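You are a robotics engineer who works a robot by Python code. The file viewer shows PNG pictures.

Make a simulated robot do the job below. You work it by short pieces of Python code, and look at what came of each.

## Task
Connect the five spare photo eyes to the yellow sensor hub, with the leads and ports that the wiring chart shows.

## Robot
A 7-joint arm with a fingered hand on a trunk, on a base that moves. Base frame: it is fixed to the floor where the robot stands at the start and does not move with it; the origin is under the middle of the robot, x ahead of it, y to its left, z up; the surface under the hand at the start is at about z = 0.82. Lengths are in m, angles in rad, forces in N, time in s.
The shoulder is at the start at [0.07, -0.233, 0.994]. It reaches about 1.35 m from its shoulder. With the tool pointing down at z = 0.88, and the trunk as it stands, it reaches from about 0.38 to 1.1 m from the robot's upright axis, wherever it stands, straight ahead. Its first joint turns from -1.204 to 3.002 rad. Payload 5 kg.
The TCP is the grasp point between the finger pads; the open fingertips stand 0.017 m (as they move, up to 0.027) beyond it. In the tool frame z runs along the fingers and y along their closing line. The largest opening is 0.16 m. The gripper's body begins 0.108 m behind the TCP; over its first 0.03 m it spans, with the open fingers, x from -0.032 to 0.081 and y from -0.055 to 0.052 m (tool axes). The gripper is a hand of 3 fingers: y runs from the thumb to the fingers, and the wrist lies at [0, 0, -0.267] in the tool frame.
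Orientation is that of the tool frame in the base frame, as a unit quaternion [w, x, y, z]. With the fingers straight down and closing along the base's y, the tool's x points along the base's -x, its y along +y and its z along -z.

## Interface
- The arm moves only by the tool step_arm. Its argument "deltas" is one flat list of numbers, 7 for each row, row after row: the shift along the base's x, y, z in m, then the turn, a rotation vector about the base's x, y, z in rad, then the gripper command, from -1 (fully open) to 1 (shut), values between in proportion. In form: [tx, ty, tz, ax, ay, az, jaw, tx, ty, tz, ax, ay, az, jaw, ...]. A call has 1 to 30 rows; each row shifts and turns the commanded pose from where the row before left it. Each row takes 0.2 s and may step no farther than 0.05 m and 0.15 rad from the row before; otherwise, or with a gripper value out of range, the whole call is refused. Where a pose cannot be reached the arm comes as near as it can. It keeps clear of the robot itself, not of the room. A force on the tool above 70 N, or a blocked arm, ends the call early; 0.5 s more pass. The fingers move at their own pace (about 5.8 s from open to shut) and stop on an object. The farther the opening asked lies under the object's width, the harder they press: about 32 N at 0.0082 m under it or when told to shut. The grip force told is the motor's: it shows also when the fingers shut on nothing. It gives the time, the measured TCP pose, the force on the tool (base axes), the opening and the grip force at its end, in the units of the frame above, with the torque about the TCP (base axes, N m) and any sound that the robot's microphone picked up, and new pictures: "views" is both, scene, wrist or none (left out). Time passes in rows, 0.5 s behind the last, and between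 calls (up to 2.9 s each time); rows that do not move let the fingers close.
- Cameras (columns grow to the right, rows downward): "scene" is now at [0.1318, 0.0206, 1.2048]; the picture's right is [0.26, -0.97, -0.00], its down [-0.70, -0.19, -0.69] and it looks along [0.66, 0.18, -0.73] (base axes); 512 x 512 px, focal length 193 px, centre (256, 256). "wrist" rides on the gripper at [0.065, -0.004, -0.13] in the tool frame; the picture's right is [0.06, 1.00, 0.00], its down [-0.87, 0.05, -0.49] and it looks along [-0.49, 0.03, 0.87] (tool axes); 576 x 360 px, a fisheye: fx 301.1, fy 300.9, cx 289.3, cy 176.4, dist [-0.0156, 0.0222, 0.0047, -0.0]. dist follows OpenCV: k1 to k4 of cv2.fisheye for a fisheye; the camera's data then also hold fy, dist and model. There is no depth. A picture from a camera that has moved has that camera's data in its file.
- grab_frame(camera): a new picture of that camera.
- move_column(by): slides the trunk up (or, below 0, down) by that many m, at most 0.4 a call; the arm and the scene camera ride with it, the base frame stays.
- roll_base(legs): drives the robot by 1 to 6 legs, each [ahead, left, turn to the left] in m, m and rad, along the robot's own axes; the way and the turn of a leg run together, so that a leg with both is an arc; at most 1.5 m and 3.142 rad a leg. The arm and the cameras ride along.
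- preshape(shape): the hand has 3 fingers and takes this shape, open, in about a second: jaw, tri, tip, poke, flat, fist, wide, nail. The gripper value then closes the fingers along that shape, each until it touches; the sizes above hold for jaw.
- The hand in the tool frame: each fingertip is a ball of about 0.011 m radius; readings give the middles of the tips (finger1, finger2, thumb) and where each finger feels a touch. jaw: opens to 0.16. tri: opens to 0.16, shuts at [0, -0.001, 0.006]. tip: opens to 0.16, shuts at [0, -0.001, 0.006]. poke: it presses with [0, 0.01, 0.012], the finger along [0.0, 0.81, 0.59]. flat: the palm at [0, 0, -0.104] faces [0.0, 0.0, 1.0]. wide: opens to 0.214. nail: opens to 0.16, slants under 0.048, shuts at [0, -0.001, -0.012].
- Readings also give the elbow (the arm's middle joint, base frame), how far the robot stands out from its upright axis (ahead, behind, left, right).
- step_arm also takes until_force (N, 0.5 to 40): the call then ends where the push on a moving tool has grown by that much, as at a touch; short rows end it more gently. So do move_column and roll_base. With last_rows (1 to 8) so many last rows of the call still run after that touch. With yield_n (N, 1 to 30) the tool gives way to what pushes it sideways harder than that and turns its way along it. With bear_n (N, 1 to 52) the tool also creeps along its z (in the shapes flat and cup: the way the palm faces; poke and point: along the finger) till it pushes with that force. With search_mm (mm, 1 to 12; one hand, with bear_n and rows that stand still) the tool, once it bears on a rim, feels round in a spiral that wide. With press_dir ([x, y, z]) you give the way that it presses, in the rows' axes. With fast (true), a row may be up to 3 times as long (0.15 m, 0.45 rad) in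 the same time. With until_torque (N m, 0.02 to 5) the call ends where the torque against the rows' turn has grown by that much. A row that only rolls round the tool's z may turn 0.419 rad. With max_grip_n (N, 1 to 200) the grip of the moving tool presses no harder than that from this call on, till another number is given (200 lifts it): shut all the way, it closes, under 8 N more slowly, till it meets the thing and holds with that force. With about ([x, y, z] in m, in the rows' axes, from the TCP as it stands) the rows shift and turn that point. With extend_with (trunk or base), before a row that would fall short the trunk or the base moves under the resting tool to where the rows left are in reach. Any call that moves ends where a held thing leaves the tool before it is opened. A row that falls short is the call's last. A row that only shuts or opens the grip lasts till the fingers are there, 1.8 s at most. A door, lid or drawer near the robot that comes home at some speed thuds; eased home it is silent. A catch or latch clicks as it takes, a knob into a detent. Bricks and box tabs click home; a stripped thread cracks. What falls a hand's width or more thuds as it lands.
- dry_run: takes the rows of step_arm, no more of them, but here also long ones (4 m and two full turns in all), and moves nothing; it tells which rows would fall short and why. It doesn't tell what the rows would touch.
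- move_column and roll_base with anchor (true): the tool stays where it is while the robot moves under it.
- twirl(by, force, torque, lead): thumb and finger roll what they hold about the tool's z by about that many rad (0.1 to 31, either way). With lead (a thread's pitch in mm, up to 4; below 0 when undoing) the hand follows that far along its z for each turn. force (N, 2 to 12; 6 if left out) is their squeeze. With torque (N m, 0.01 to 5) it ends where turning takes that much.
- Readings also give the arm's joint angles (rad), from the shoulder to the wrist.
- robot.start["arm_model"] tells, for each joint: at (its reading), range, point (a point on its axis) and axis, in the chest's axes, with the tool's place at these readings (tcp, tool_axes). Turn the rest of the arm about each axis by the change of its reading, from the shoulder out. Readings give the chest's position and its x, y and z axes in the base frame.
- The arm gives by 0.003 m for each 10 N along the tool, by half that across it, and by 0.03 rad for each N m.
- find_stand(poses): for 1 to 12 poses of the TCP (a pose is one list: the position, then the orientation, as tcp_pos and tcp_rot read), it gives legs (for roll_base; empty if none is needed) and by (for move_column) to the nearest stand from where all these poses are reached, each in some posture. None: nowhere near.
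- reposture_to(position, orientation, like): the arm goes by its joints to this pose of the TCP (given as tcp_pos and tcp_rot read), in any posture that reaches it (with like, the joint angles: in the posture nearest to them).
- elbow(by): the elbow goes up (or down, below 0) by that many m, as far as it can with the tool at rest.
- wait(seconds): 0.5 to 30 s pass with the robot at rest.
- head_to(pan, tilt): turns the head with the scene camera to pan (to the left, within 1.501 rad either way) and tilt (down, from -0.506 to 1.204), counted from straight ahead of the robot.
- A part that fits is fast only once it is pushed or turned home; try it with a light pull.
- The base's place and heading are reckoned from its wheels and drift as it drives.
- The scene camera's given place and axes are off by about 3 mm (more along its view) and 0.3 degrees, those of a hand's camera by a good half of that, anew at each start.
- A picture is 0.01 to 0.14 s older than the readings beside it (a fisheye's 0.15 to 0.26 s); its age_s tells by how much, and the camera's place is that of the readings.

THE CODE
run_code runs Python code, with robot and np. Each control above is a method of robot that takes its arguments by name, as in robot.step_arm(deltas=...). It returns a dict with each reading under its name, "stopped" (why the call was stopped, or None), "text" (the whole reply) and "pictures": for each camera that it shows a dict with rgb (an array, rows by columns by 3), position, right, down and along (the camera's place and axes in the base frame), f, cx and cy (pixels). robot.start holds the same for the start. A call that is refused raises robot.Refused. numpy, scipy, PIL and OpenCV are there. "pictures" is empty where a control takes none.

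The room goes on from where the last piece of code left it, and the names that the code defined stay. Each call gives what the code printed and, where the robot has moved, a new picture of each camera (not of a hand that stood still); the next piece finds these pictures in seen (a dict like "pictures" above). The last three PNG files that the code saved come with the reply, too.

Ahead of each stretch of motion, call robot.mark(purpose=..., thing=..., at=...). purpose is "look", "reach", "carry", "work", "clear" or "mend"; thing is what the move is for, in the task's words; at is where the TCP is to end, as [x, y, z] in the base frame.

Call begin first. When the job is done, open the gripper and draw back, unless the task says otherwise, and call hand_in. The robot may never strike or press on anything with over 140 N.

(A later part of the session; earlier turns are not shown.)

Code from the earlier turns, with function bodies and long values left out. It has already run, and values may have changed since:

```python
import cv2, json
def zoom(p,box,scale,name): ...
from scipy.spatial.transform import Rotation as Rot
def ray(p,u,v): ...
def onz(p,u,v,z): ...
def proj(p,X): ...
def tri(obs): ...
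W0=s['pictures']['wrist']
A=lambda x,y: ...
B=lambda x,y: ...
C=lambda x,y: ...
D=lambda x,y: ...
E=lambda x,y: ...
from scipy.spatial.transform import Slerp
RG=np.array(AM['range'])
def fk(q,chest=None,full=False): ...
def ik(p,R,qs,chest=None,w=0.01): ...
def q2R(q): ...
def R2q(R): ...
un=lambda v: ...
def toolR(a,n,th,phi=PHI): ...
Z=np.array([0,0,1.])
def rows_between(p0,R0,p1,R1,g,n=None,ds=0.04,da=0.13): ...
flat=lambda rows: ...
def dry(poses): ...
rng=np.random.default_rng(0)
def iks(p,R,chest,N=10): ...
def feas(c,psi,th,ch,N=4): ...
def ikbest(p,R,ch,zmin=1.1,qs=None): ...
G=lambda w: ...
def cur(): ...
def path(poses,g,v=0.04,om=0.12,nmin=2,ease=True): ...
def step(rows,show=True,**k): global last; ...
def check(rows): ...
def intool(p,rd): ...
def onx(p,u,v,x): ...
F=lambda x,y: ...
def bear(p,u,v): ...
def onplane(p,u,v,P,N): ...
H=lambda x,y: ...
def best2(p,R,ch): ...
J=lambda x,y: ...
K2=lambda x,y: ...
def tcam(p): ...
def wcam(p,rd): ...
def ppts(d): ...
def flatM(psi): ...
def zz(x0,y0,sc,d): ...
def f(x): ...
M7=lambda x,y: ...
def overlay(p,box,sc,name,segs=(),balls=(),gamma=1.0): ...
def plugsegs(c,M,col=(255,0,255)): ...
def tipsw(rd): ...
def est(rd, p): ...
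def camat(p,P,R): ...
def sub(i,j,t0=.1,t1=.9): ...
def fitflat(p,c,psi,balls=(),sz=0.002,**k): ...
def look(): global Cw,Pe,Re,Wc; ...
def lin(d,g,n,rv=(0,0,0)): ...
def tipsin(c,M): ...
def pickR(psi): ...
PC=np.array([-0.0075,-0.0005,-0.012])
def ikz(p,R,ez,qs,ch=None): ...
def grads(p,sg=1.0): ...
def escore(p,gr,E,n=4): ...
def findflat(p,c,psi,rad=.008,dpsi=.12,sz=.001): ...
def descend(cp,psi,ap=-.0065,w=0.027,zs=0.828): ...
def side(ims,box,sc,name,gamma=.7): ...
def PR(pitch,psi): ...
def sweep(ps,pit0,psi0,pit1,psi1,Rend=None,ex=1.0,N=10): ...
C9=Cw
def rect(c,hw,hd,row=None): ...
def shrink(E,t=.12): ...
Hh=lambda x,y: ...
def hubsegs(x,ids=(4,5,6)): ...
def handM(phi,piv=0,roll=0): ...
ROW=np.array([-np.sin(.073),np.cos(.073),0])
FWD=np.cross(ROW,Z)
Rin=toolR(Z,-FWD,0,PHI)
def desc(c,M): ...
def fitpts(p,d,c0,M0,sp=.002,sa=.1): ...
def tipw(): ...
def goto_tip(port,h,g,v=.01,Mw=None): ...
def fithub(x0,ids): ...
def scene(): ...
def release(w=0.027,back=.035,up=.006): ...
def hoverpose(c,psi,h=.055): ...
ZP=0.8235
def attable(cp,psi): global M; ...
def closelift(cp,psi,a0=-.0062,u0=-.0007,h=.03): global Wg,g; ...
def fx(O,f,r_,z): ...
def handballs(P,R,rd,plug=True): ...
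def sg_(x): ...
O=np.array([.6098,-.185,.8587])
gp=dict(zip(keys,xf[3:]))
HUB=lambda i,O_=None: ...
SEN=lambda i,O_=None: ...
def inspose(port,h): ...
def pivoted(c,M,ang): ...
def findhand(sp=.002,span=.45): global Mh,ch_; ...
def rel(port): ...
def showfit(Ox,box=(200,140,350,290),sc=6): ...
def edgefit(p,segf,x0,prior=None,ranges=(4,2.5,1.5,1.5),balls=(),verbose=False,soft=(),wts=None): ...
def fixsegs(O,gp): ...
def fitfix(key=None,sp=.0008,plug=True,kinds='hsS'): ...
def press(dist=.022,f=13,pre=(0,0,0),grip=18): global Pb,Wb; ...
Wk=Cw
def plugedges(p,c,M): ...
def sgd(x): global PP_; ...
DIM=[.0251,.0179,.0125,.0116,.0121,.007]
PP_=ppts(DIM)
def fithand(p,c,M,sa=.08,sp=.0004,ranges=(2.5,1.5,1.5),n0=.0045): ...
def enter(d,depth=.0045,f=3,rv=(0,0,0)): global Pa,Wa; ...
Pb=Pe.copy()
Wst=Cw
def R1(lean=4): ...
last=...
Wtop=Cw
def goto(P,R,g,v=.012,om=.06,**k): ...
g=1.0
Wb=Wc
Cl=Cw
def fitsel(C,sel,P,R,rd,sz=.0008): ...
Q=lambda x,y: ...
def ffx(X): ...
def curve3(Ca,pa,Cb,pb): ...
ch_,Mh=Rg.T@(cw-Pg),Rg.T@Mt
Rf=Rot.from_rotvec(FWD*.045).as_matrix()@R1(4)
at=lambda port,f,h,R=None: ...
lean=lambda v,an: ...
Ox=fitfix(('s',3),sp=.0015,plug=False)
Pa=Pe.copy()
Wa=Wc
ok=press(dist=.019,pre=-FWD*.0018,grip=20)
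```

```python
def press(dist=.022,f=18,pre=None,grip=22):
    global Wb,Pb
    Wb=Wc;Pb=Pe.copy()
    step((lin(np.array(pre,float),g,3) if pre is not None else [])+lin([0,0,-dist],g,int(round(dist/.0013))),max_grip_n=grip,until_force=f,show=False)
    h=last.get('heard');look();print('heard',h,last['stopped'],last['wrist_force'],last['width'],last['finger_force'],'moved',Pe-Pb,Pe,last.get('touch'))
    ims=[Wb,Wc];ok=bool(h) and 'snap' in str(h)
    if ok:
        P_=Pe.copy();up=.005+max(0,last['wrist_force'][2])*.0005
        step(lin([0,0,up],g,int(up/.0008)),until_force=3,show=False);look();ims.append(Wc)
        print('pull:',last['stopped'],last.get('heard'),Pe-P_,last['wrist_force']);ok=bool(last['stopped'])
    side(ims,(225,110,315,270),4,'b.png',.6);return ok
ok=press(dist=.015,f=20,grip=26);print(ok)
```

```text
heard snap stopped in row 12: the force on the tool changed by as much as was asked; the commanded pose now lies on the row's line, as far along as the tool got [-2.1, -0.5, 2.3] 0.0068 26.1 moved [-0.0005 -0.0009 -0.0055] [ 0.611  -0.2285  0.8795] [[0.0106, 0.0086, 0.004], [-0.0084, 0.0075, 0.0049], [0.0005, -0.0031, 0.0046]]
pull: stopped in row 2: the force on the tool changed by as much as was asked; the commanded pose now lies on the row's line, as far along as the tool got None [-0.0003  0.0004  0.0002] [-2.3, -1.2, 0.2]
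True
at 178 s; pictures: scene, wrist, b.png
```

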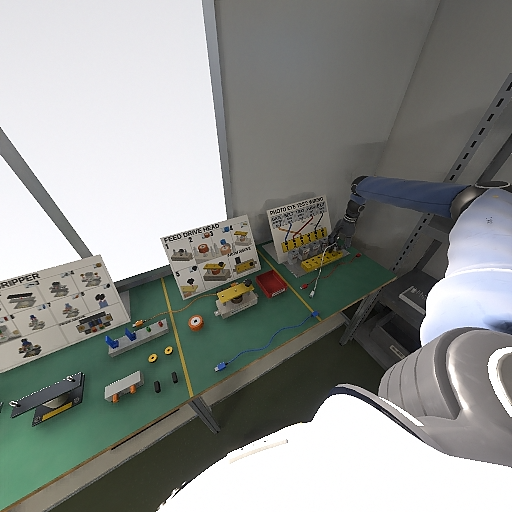

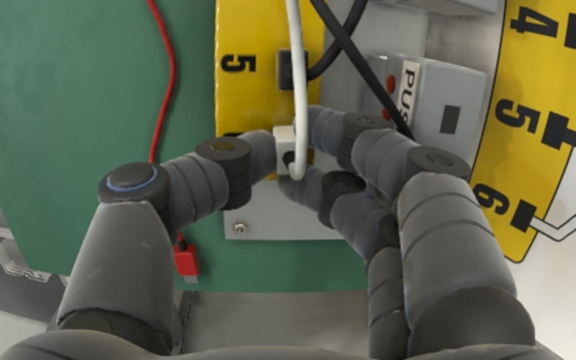

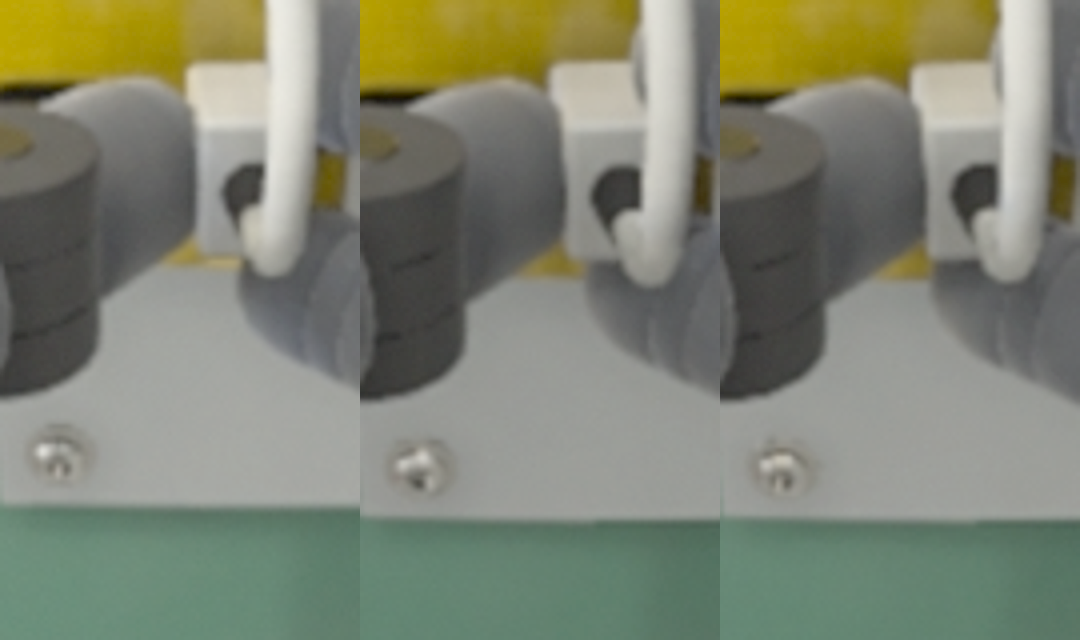

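```python
robot.mark(purpose='clear',thing='white plug in hub port 6',at=[.56,-.22,.99])
gw=G(.018)
step(lin(-FWD*.002+Z*.002,G(.013),2)+lin(Z*.01-FWD*.001,gw,2)+lin(Z*.025-ROW*.003,gw,2),show=False);look();Wup=Wc;print(last['stopped'],last['wrist_force'])
step(path([([.595,-.235,.965],R1(6)),([.55,-.21,.995],lean([.6,-.8,0],.15)@R1(4))],G(.05),v=.02),show=False);print(last['stopped'])
last=robot.preshape(shape='nail');look();Wov=Cw
Sx=scene();zoom(Sx,(280,240,360,320),8,'b.png');zoom(Wup,(200,20,380,200),4,'a.png');print(onz(Sx,311.8,290.7,.828))
```

```text
None [-0.4, -1.5, 0.3]
None
[0.4424 0.0591 0.828 ]
at 182 s; pictures: scene, wrist, b.png, a.png
```

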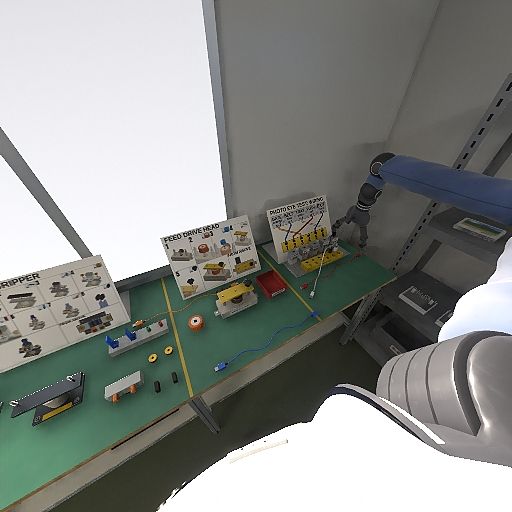

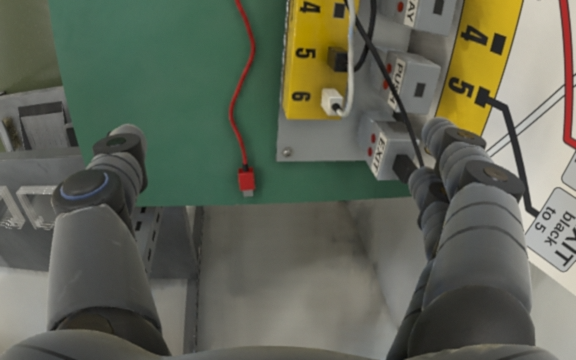

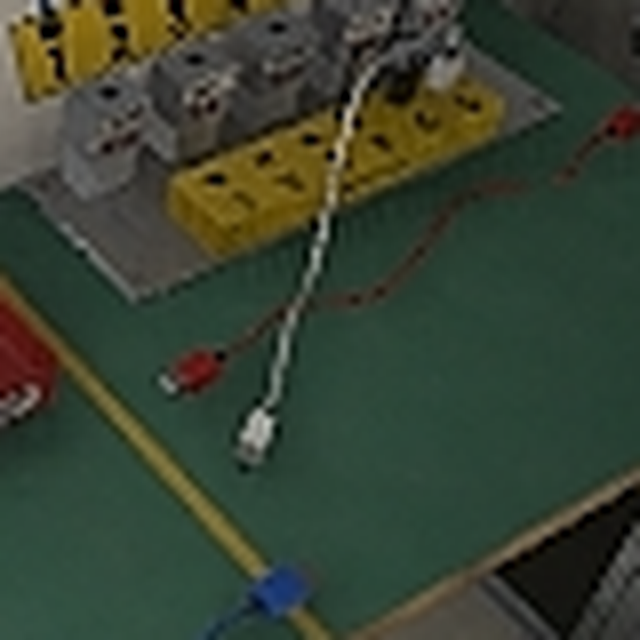

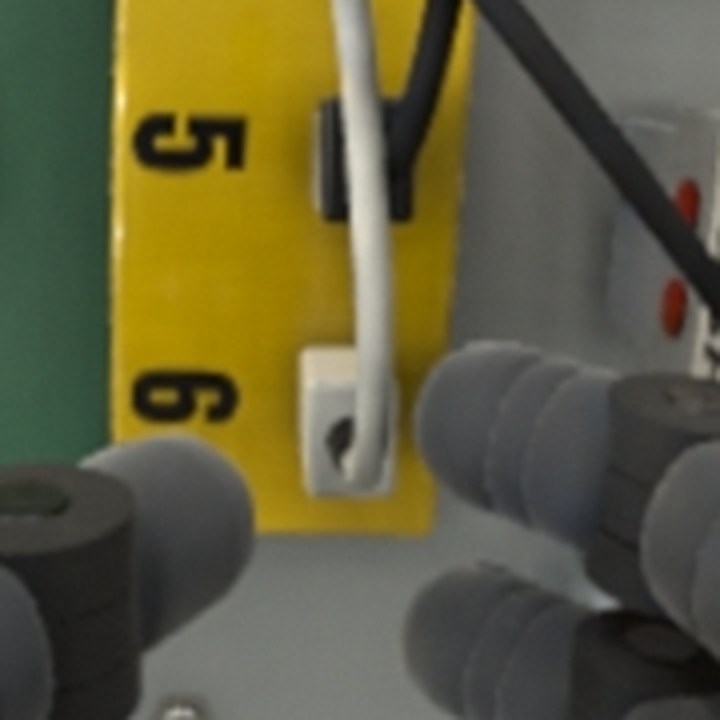

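```python
c=onz(Sx,311.7,293.3,.828);a_=onz(Sx,310.6,296.2,.826)-onz(Sx,313.8,288.8,.826);psi=np.arctan2(a_[1],a_[0]);print(c,psi)
tgt,R=hoverpose(c,psi)
robot.mark(purpose='reach',thing='free plug of the white lead',at=[tgt[0],tgt[1],.82])
def arrive(poses,c,psi,rad=.016,dpsi=.24,v=.03,om=.134):
    rows=path(poses,G(.027),v=v,om=om);print(len(rows))
    if not check(rows):return None,None
    step(rows,show=False);look();print(last['stopped'],Pe,last['width'],last['joint angles'])
    gr=grads(Cw,1.6);best=(-1,)
    for ps in psi+np.arange(-dpsi,dpsi+.01,.08):
        M=flatM(ps);c0=np.array([c[0],c[1],ZP]);E=plugedges(Cw,c0,M)@M.T
        for dx in np.arange(-rad,rad+1e-4,.0012):
            for dy in np.arange(-rad,rad+1e-4,.0012):
                sc=escore(Cw,gr,E+c0+[dx,dy,0])
                if sc>best[0]:best=(sc,c0+[dx,dy,0],ps)
    cp,psi=findflat(Cw,best[1],best[2],rad=.0016,dpsi=.06);print(cp,psi)
    overlay(Cw,(200,70,360,210),5,'b.png',plugsegs(cp,flatM(psi)),gamma=.9);return cp,psi
ZP=.8245
cp,psi=arrive([([.47,-.07,.975],lean([.7,-.7,0],.25)@pickR(.4)),(tgt,R)],c,psi)
```

```text
[0.4299 0.0694 0.828 ] 2.1868812872366528
31
None [0.4393 0.061  0.8747] 0.0277 [1.51, 1.384, -1.745, 2.037, -1.368, -0.112, -1.834]
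n 13 rms 0.18
[0.4229 0.0774 0.8244] 2.2058918961681444
at 189 s; pictures: scene, wrist, b.png
```

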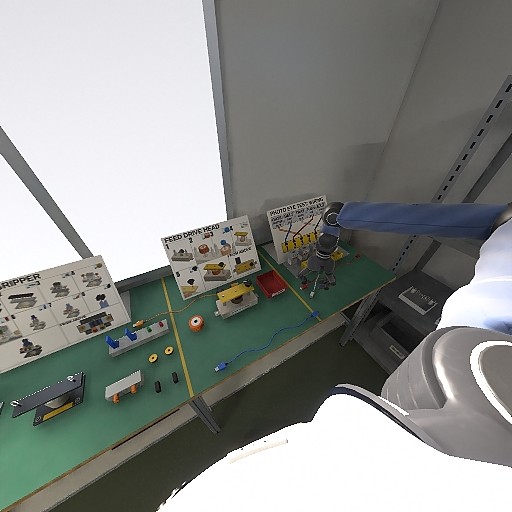

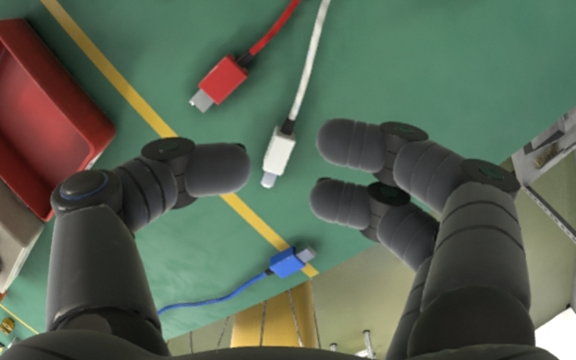

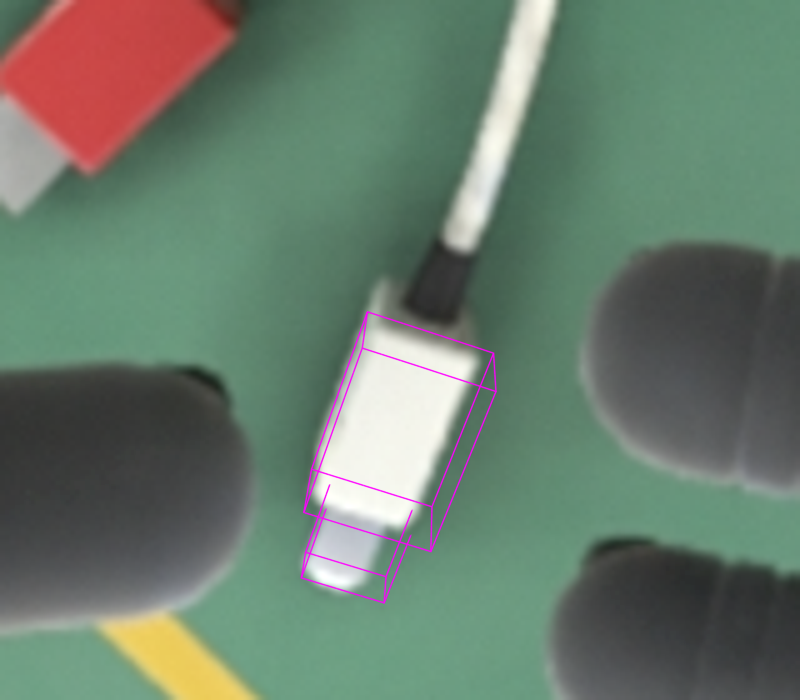

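```python
def tipover(ct,psi,sgn=1):
    M=flatM(psi);R=pickR(psi);u=M[:,1]*sgn;gw=G(.027)
    ball=np.array(last['fingertips'][2 if sgn>0 else 1])
    t=ct+u*.021-M[:,0]*.002-R@ball;t[2]=.825+(0 if sgn>0 else .001)
    d=t-Pe;rv=Rot.from_matrix(R@Re.T).as_rotvec()
    rows=lin([d[0],d[1],d[2]*.4],gw,3,rv)+lin([0,0,d[2]*.6],gw,4)+lin(-u*.004,gw,1)+lin(-u*.007+Z*.004,gw,3)+lin(-u*.007+Z*.002,gw,2)+lin(-u*.003+Z*.002,gw,1)+lin(u*.009+Z*.014-M[:,0]*.004,gw,3)
    step(rows,show=False);look();print(last['stopped'],Pe);return ct-u*.0155
ct=onz(Cw,278.9,154.1,ZP+.0125);print(ct)
robot.mark(purpose='mend',thing='free plug of the white lead, lying on its side',at=list(ct))
c=tipover(ct,2.2)
cp,psi=findflat(Cw,[c[0],c[1],ZP],2.2,rad=.008,dpsi=.24);print(cp,psi)
overlay(Cw,(200,90,360,230),5,'b.png',plugsegs(cp,flatM(psi)),gamma=.9)
```

```text
[0.4288 0.0731 0.837 ]
None [0.424  0.0517 0.8476]
n 19 rms 0.33
[0.4116 0.0707 0.8244] 2.3801786953370714
at 193 s; pictures: scene, wrist, b.png
```

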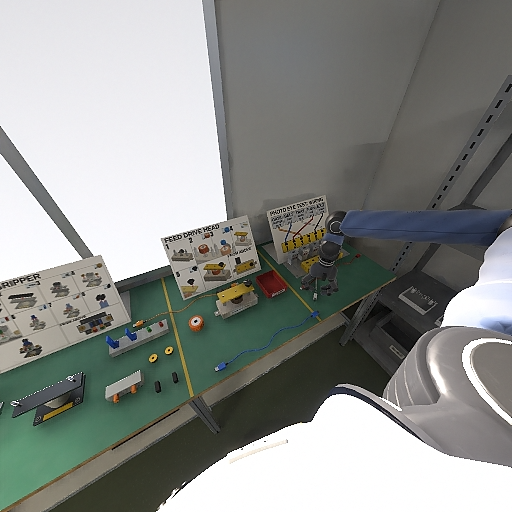

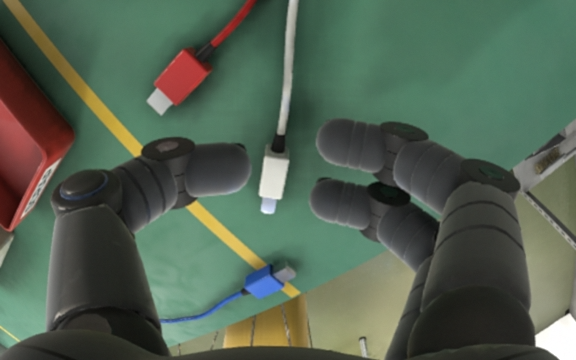

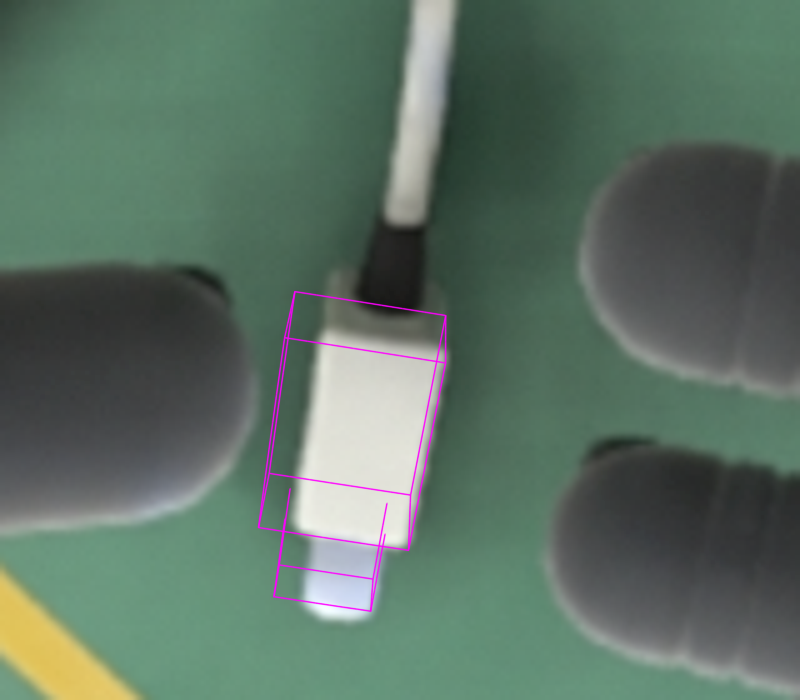

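```python
ct=onz(Cw,273.5,177.5,.8375);psi=2.39;M=flatM(psi);print(ct)
R=toolR(-M[:,0],Z,0,np.radians(22));t=ct-M[:,0]*.003-R@PC;t[2]=.8232
d=t-Pe;rv=Rot.from_matrix(R@Re.T).as_rotvec()
step(lin([d[0],d[1],d[2]*.3],G(.024),2,rv)+lin([0,0,d[2]*.7],G(.02),3)+lin([0,0,0],G(.001),5),max_grip_n=3,show=False);look();Wa=Wc
print(Pe,last['width'],last['finger_force'],last.get('touch'))
zoom(Wc,(220,110,340,260),5,'a.png')
```

```text
[0.414  0.0656 0.8375]
[0.4225 0.0595 0.8219] 0.0036 3.4 [None, [-0.0157, 0.0061, -0.0121], [-0.0017, -0.0078, -0.0124]]
at 197 s; pictures: scene, wrist, a.png
```

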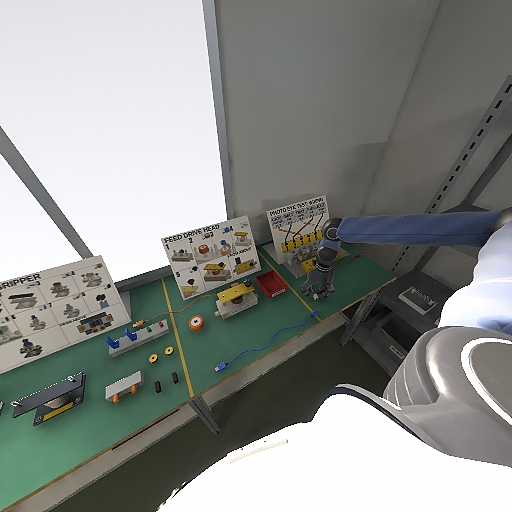

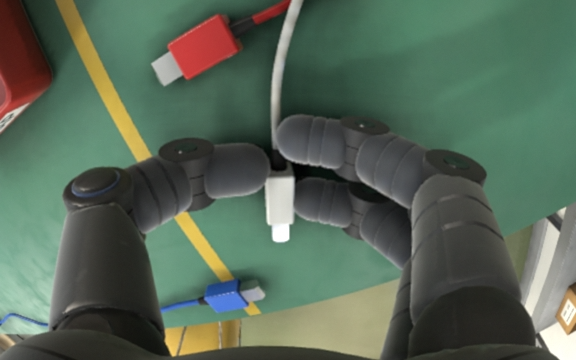

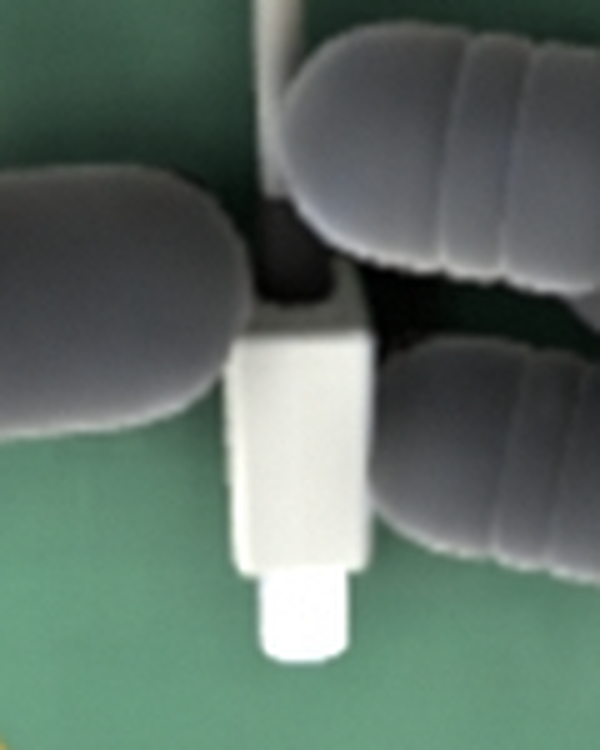

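```python
xt,yt=Re[:,0],Re[:,1];pv=Re@np.array([-.015,.006,.002])
step(lin(Z*.0015,G(.001),6,xt*np.radians(27)),about=list(pv),until_force=6,show=False);look();Wb=Wc;print(last['stopped'],last['wrist_force'],last.get('touch'))
step(lin(yt*.002-xt*.002+Z*.001,G(.010),1)+lin(yt*.006-xt*.004+Z*.001,G(.012),3)+lin(yt*.010+Z*.001,G(.012),4),show=False);look();print(last['stopped'],last['wrist_force'],last.get('touch'),last['width'])
side([Wb,Wc],(220,110,340,260),5,'a.png',.9)
```

```text
stopped in row 6: the force on the tool changed by as much as was asked; the commanded pose now lies on the row's line, as far along as the tool got [0.6, -1.0, 1.8] [None, [-0.0153, 0.0048, -0.0117], [-0.0018, -0.0083, -0.0112]]
None [0.4, 0.9, 0.9] [None, None, [-0.0035, -0.0097, -0.0041]] 0.0122
at 205 s; pictures: scene, wrist, a.png
```

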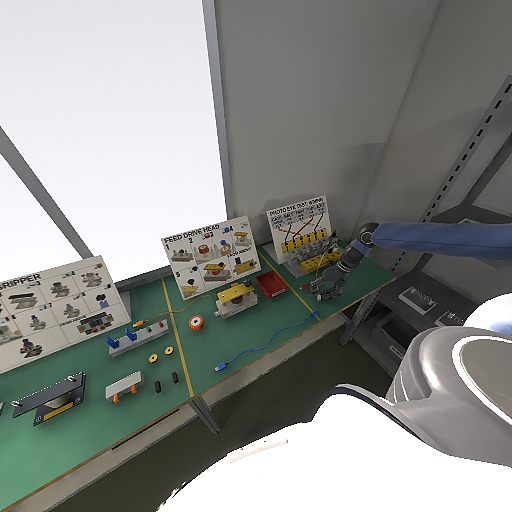

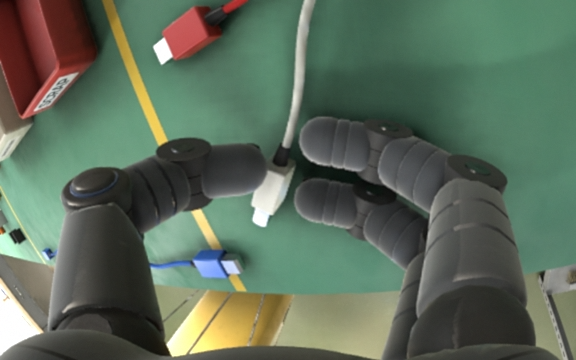

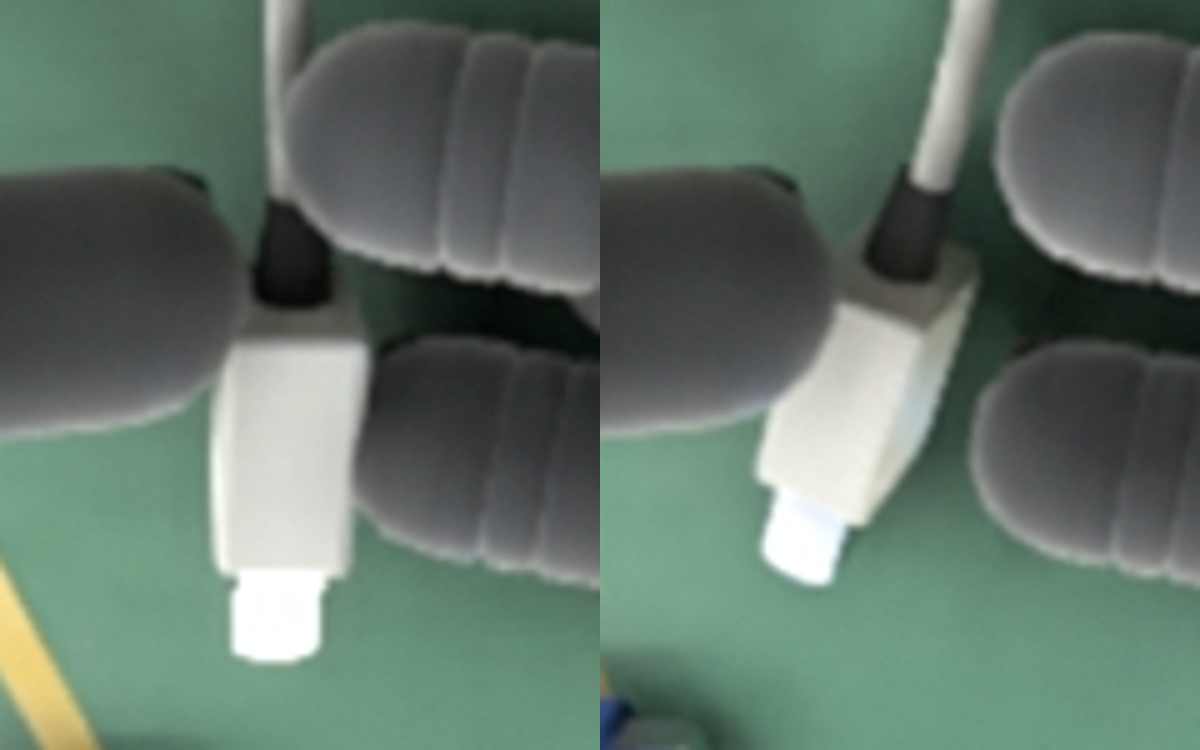

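```python
Q=lambda x,y:(220+(x-600)/5-.5,110+y/5-.5)
r1,f1=onz(Cw,*Q(918,330),.8375),onz(Cw,*Q(865,525),.8375);f2=onz(Cw,*Q(755,475),.8375);print(r1,f1,f2,np.linalg.norm(r1-f1),np.linalg.norm(f1-f2))
ct=(r1+f2)/2;a_=un(f1-r1);psi=np.arctan2(a_[1],a_[0]);M=flatM(psi);print(ct,psi)
R=toolR(-M[:,0],Z,0,np.radians(0));t=ct+R@[0,.0005,0];t[2]=.8245
P0,R0=cur();off=P0-Pe;Rh=Slerp([0,1],Rot.from_matrix([R0,R]))(.6).as_matrix()
step(path([((Pe+t)/2+off+Z*.012,Rh),(t+off,R)],G(.024),v=.006,om=.09),show=False);look();print(last['stopped'],Pe,last.get('touch'))
zoom(Wc,(220,100,340,230),5,'a.png')
```

```text
[0.4054 0.0434 0.8375] [0.3844 0.0565 0.8375] [0.3912 0.0674 0.8375] 0.02479268746357633 0.012875119920342943
[0.3983 0.0554 0.8375] 2.5870394753267343
None [0.399  0.0544 0.824 ] None
at 206 s; pictures: scene, wrist, a.png
```

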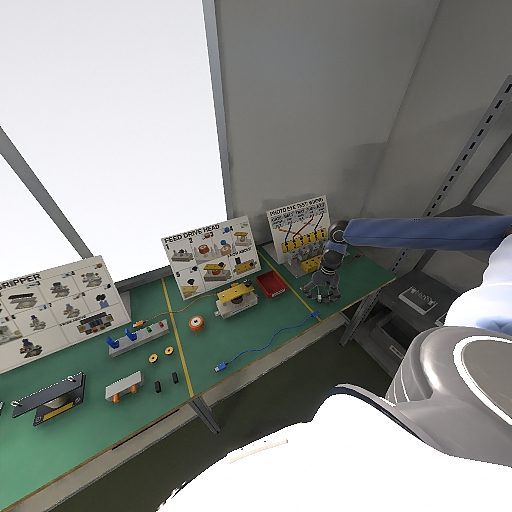

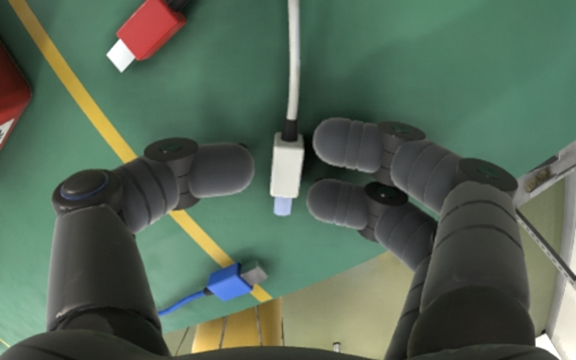

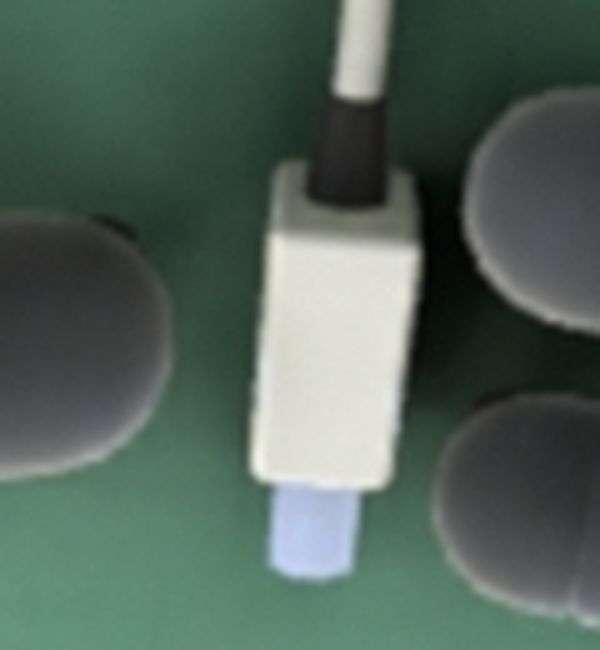

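```python
xt,yt=Re[:,0],Re[:,1]
step(lin(yt*.0018,G(.003),2)+lin([0,0,0],G(.003),3),max_grip_n=3,show=False);look();Wa=Wc;w0=last['width'];print(w0,last.get('touch'))
pv=Re@np.array([0,.006,.0042])
step(lin(Z*.0022,G(.003),6,xt*np.radians(31)),about=list(pv),show=False);look();Wb=Wc;print(last['stopped'],last['wrist_force'],last.get('touch'))
gw=G(w0+.005)
step(lin(yt*.003+Z*.001,gw,2)+lin(yt*.007+Z*.002,gw,4)+lin(yt*.010+Z*.001,G(w0+.012),4),show=False);look();print(last['stopped'],last['wrist_force'],last.get('touch'),last['width'])
side([Wa,Wb,Wc],(230,110,330,240),4,'a.png',.9)
```

```text
0.0089 [[0.0115, 0.0069, -0.0125], [-0.0134, 0.0055, -0.0116], [0.0, -0.007, -0.0122]]
None [-2.8, 0.1, 14.2] [[0.0153, 0.0446, -0.0086], [-0.0149, 0.0443, -0.0095], [-0.0004, -0.0081, -0.0133]]
None [1.7, 3.0, 9.9] [[0.0149, 0.0515, -0.0104], [-0.0152, 0.0521, -0.01], None] 0.0225
at 212 s; pictures: scene, wrist, a.png
```

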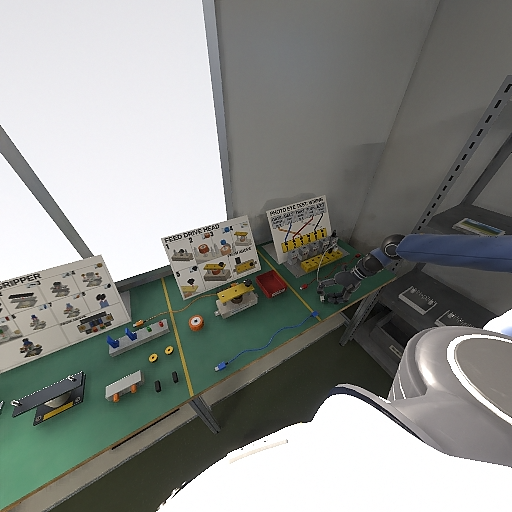

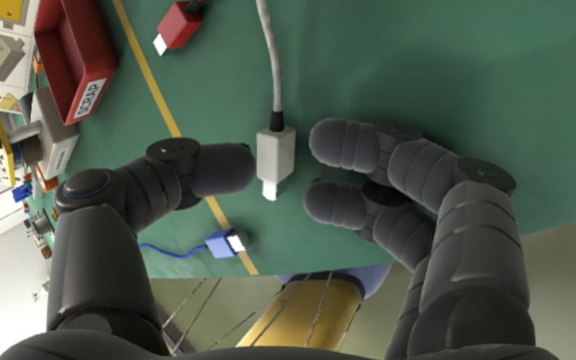

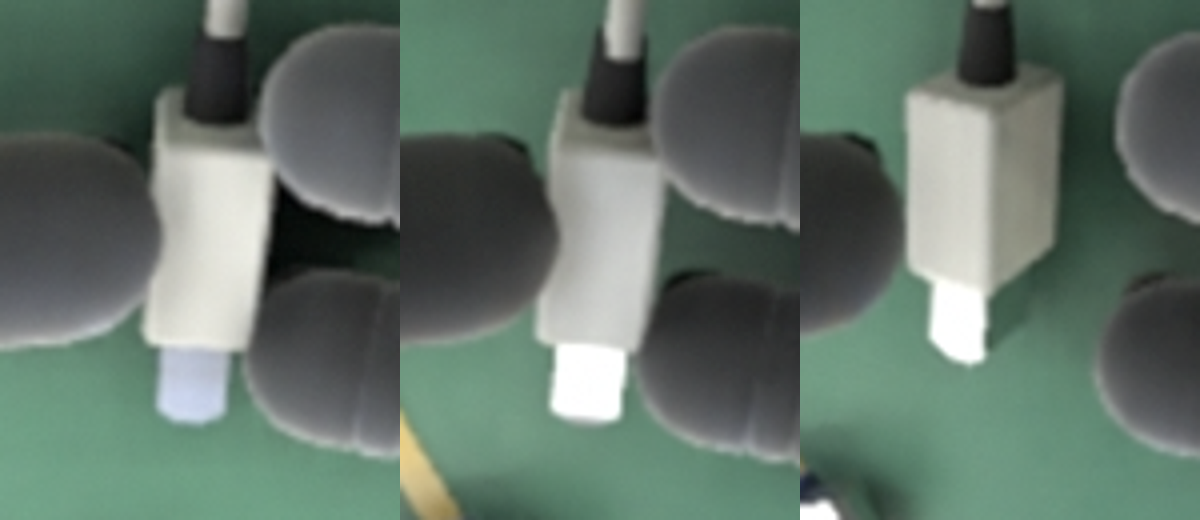

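```python
step(lin(Z*.022-yt*.004,G(.027),5,-xt*np.radians(31)),show=False);look();print(Pe,last['joint angles'])
zoom(Wc,(220,60,340,230),4,'a.png');Sx=scene();zoom(Sx,(280,230,370,320),8,'b.png')
def Rrow(head,pitch,phi=0.):
    h=np.array([np.cos(head),np.sin(head),0]);return Rot.from_rotvec(np.cross(Z,h)*pitch).as_matrix()@toolR(Z,-h,0,phi)
def scan(p,R,ch):
    best=None
    for k in range(14):
        sd=rng.uniform(RG[:,0]+.2,RG[:,1]-.2);q,e,m,el=ikbest(p,R,ch,zmin=1.05,qs=sd)
        if e<.004 and (el[2]>1.02 or el[0]<.15) and (best is None or m>best[1]):best=(q.round(2),round(m,2),el.round(2))
    return best
ch0=np.array(last['chest position'])
for head in(-86,-75,-65):
    for dc in([0,0,0],[0,0,-.2],[0,.25,0],[.08,.4,-.1]):
        print(head,dc,scan(SEN(2)+[0,0,.03],Rrow(np.radians(head),.2),ch0+dc))
```

```text
[0.3875 0.0361 0.8553] [1.365, 1.489, -1.648, 2.1, -1.33, -0.164, -1.983]
-86 [0, 0, 0] (array([ 1.55, -0.29,  2.35,  1.54, -0.59,  0.24,  0.05]), np.float64(0.12), array([0.5 , 0.5 , 1.31]))
-86 [0, 0, -0.2] (array([ 1.87, -0.31,  2.39,  1.72, -0.59,  0.18, -0.16]), np.float64(0.09), array([0.48, 0.51, 1.28]))
-86 [0, 0.25, 0] (array([ 1.  ,  1.1 , -1.28,  1.19, -0.74, -1.51, -2.1 ]), np.float64(0.49), array([0.2 , 0.13, 1.2 ]))
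-86 [0.08, 0.4, -0.1] (array([ 1.3 ,  1.32, -1.62,  1.21, -0.67, -1.28, -2.17]), np.float64(0.72), array([0.21, 0.23, 1.19]))
-75 [0, 0, 0] (array([ 0.84,  1.08, -1.21,  1.67, -0.31, -1.84, -2.5 ]), np.float64(0.17), array([ 0.19, -0.11,  1.15]))
-75 [0, 0, -0.2] None
-75 [0, 0.25, 0] (array([ 1.25,  1.2 , -1.73,  1.33, -0.57, -1.35, -2.11]), np.float64(0.65), array([0.18, 0.11, 1.26]))
-75 [0.08, 0.4, -0.1] (array([ 1.3 ,  0.16,  1.75,  1.36, -0.04, -0.24,  0.2 ]), np.float64(0.56), array([0.56, 0.64, 1.09]))
-65 [0, 0, 0] (array([ 0.99,  1.16, -1.44,  1.74, -0.43, -1.69, -2.33]), np.float64(0.31), array([ 0.18, -0.13,  1.2 ]))
-65 [0, 0, -0.2] (array([ 1.7 ,  1.21, -2.19,  1.9 ,  0.88, -1.81,  2.78]), np.float64(0.2), array([ 0.19, -0.15,  1.15]))
-65 [0, 0.25, 0] (array([ 1.38,  1.28, -2.  ,  1.43, -0.11, -1.24, -2.45]), np.float64(0.55), array([0.14, 0.09, 1.29]))
-65 [0.08, 0.4, -0.1] (array([ 1.25,  0.18,  1.72,  1.4 , -0.08, -0.47,  0.24]), np.float64(0.58), array([0.55, 0.63, 1.06]))
at 214 s; pictures: scene, wrist, a.png, b.png
```

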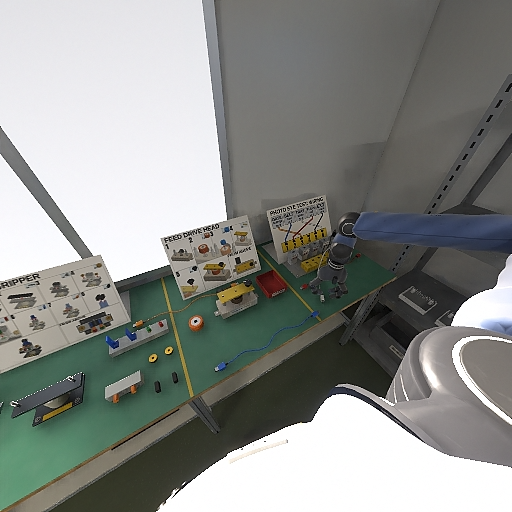

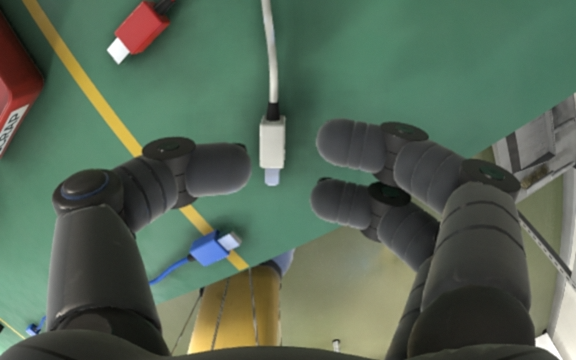

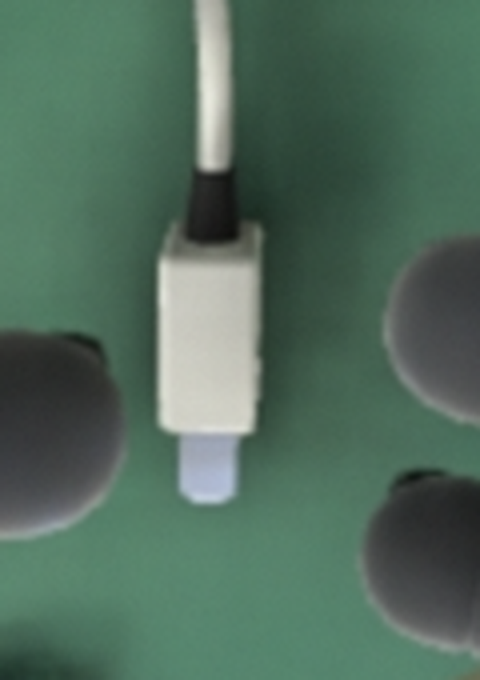

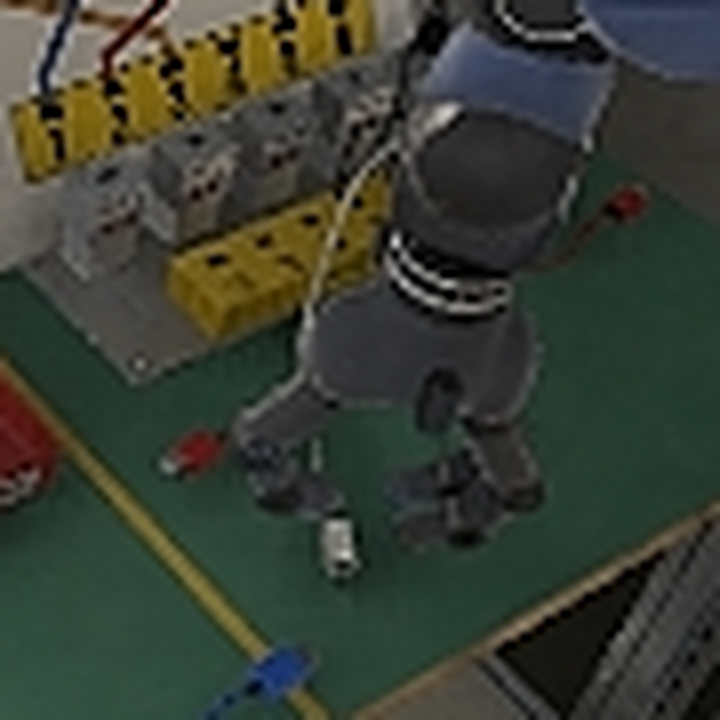

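```python
def blob(p,u,v,r=9,th=95):
    g_=p['rgb'][int(v)-r:int(v)+r+1,int(u)-r:int(u)+r+1].max(2)<th;g_=cv2.morphologyEx(g_.astype(np.uint8),cv2.MORPH_OPEN,np.ones((5,5),np.uint8));yy,xx=np.nonzero(g_);return xx.mean()+int(u)-r,yy.mean()+int(v)-r
X,e=tri([(Wtop,*blob(Wtop,378,68,14)),(Cl,*blob(Cl,392,75,15)),(Wk,*blob(Wk,102,64)),(C9,*blob(C9,172,88,12))]);print(ffx(X)-ffx(SEN(2)),e)
X,e=tri([(Wov,*blob(Wov,498,44,13)),(Wst,*blob(Wst,275,150,12)),(Wk,*blob(Wk,148,71,11)),(C9,*blob(C9,224,103,13))]);print(ffx(X)-ffx(SEN(2)),e)
print('open pip',onx(tcam(W0),83,186,.016),'dip',onx(tcam(W0),98,146,.0145),'shut pip',onx(tcam(Wa),95,182,.016))
P_=[('white',[.39,.04,.825],pickR(2.8)),('trayrow',SEN(2)+[0,0,.03],Rrow(np.radians(-82),.17,.14)),('orR',[.64,.385,.83],pickR(-1.5)),('hub3',HUB(3)+[0,0,.025],Rin),('redR',[.55,-.355,.82],pickR(-1.45)),('pushR1',SEN(3)+[0,0,.06],R1(6)),('push',SEN(3)+[0,0,.03],Rin),('blL',[.38,.3,.825],pickR(2.))]
for dc in([0,.12,0],[.08,.15,0],[.1,.22,0],[0,.2,0]):
    print(dc,[(n,(lambda b:None if b is None else float(b[1]))(scan(np.array(p),R,ch0+dc))) for n,p,R in P_])
```

```text
[0.0701 0.0381 0.0073] [0.001, 0.0006, 0.0003, 0.0005]
[ 0.0693 -0.0165  0.0073] [0.0003, 0.001, 0.0006, 0.0007]
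open pip [ 0.016  -0.0676 -0.0593] dip [ 0.0145 -0.0839 -0.0243] shut pip [ 0.016  -0.0643 -0.0563]
[0, 0.12, 0] [('white', 0.44), ('trayrow', 0.26), ('orR', 0.37), ('hub3', 0.7), ('redR', 0.4), ('pushR1', 0.25), ('push', 0.75), ('blL', 0.28)]
[0.08, 0.15, 0] [('white', 0.45), ('trayrow', 0.26), ('orR', 0.35), ('hub3', 0.55), ('redR', 0.4), ('pushR1', 0.25), ('push', 0.77), ('blL', 0.16)]
[0.1, 0.22, 0] [('white', 0.47), ('trayrow', 0.38), ('orR', 0.33), ('hub3', 0.58), ('redR', None), ('pushR1', 0.21), ('push', 0.9), ('blL', 0.2)]
[0, 0.2, 0] [('white', 0.46), ('trayrow', 0.44), ('orR', 0.36), ('hub3', 0.7), ('redR', None), ('pushR1', 0.33), ('push', 0.91), ('blL', 0.3)]
at 214 s; pictures: none, as the robot has not moved
```

```python
robot.mark(purpose='reach',thing='free plug of the white lead, by its flat faces',at=[.398,.035,.824])
last=robot.roll_base(legs=[[0,.13,0]],anchor=True);print(last['stopped'],last['tcp_pos'],last['joint angles'],last['elbow'],last['chest position']);look()
DIMF=DIM;DIMS=[.0251,.0128,.0175,.0116,.0077,.0115]
def setdim(d):
    global PP_;PP_=ppts(d)
setdim(DIMS)
c=onz(Cw,272,146,.8375)-[0,0,.009];print(c)
cp,psi=findflat(Cw,c,2.65,rad=.01,dpsi=.12);print(cp,psi)
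overlay(Cw,(220,80,340,210),5,'b.png',plugsegs(cp,flatM(psi)),gamma=.9)
```

```text
None [0.3872, 0.038, 0.8544] [1.325, 1.58, -1.602, 1.892, -1.304, -0.093, -2.276] [-0.009, -0.0591, 1.3367] [-0.1189, 0.7255, 1.3441]
[0.3902 0.0445 0.8285]
n 34 rms 0.42
[0.3913 0.0454 0.8296] 2.6056733345852208
at 217 s; pictures: scene, wrist, b.png
```

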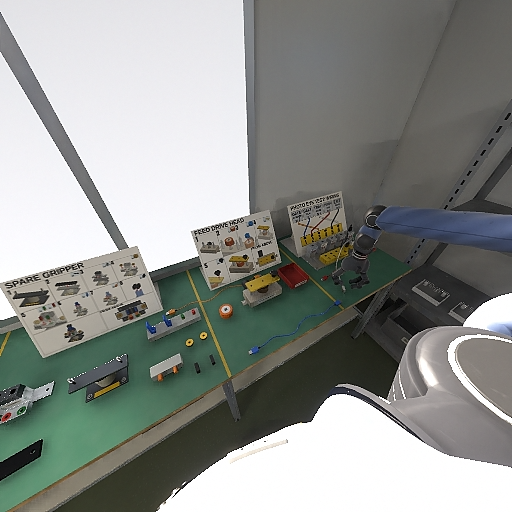

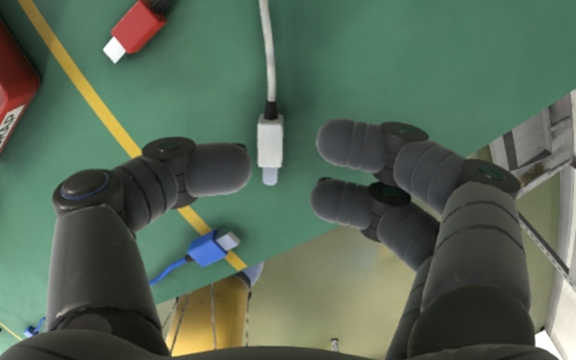

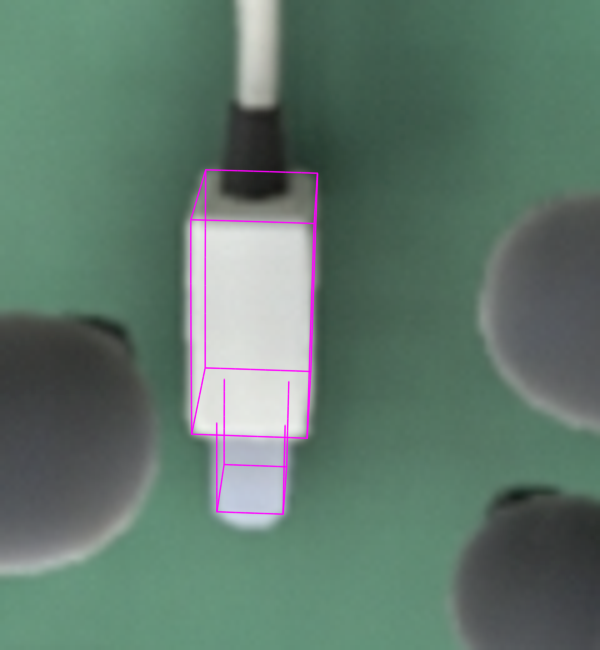

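```python
M=flatM(psi);R=toolR(-M[:,0],Z,-7,np.radians(9));R=Rot.from_rotvec(-M[:,0]*np.radians(3)).as_matrix()@R
t=cp-M[:,0]*.003-R@PC;t[2]=.8203+.0118-(R@[.015,.012,-.012])[2];print(t,[(t+R@np.array(b))[2]-.8203 for b in([.015,.012,-.012],[-.015,.014,-.012],[0,-.016,-.0132])])
d=t-Pe;rv=Rot.from_matrix(R@Re.T).as_rotvec()
step(lin([d[0],d[1],d[2]*.4],G(.024),2,rv)+lin([0,0,d[2]*.6],G(.02),4),show=False);look()
cp,psi=findflat(Cw,cp,psi,rad=.003,dpsi=.06);M=flatM(psi);tt=tipsin(cp,M);print(Pe,tt,last.get('touch'))
sh=M[:,0]*(-.003-tt[1:,0].mean())+M[:,1]*(-.0005-tt[1:,1].mean());print(sh)
g=1.0
step(lin(sh,G(.016),2)+lin([0,0,0],g,5),max_grip_n=7,show=False);look();Wg=Wc;print(last['width'],last.get('touch'))
step(lin([0,0,.012],g,2)+lin([0,0,.02],g,2),show=False);look();print(last['width'],last['finger_force'],last.get('touch'))
side([Wg,Wc],(225,120,330,250),5,'a.png',.9)
```

```text
[0.3997 0.0419 0.8227] [np.float64(0.011800000000000033), np.float64(0.01501904452018099), np.float64(0.01665011684979123)]
n 37 rms 0.36
[0.3995 0.0419 0.8231] [[-0.0277 -0.0167  0.001 ]
 [ 0.0015 -0.0212  0.005 ]
 [-0.0073  0.0223  0.007 ]] None
[-0.0004 -0.0009  0.    ]
0.0057 [[0.0122, 0.0011, -0.0083], [-0.0157, 0.0065, -0.012], [-0.0004, -0.0075, -0.0127]]
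0.0052 7.0 [[0.0114, 0.0015, -0.0082], [-0.015, 0.0073, -0.0126], [0.0001, -0.0076, -0.0127]]
at 223 s; pictures: scene, wrist, a.png
```

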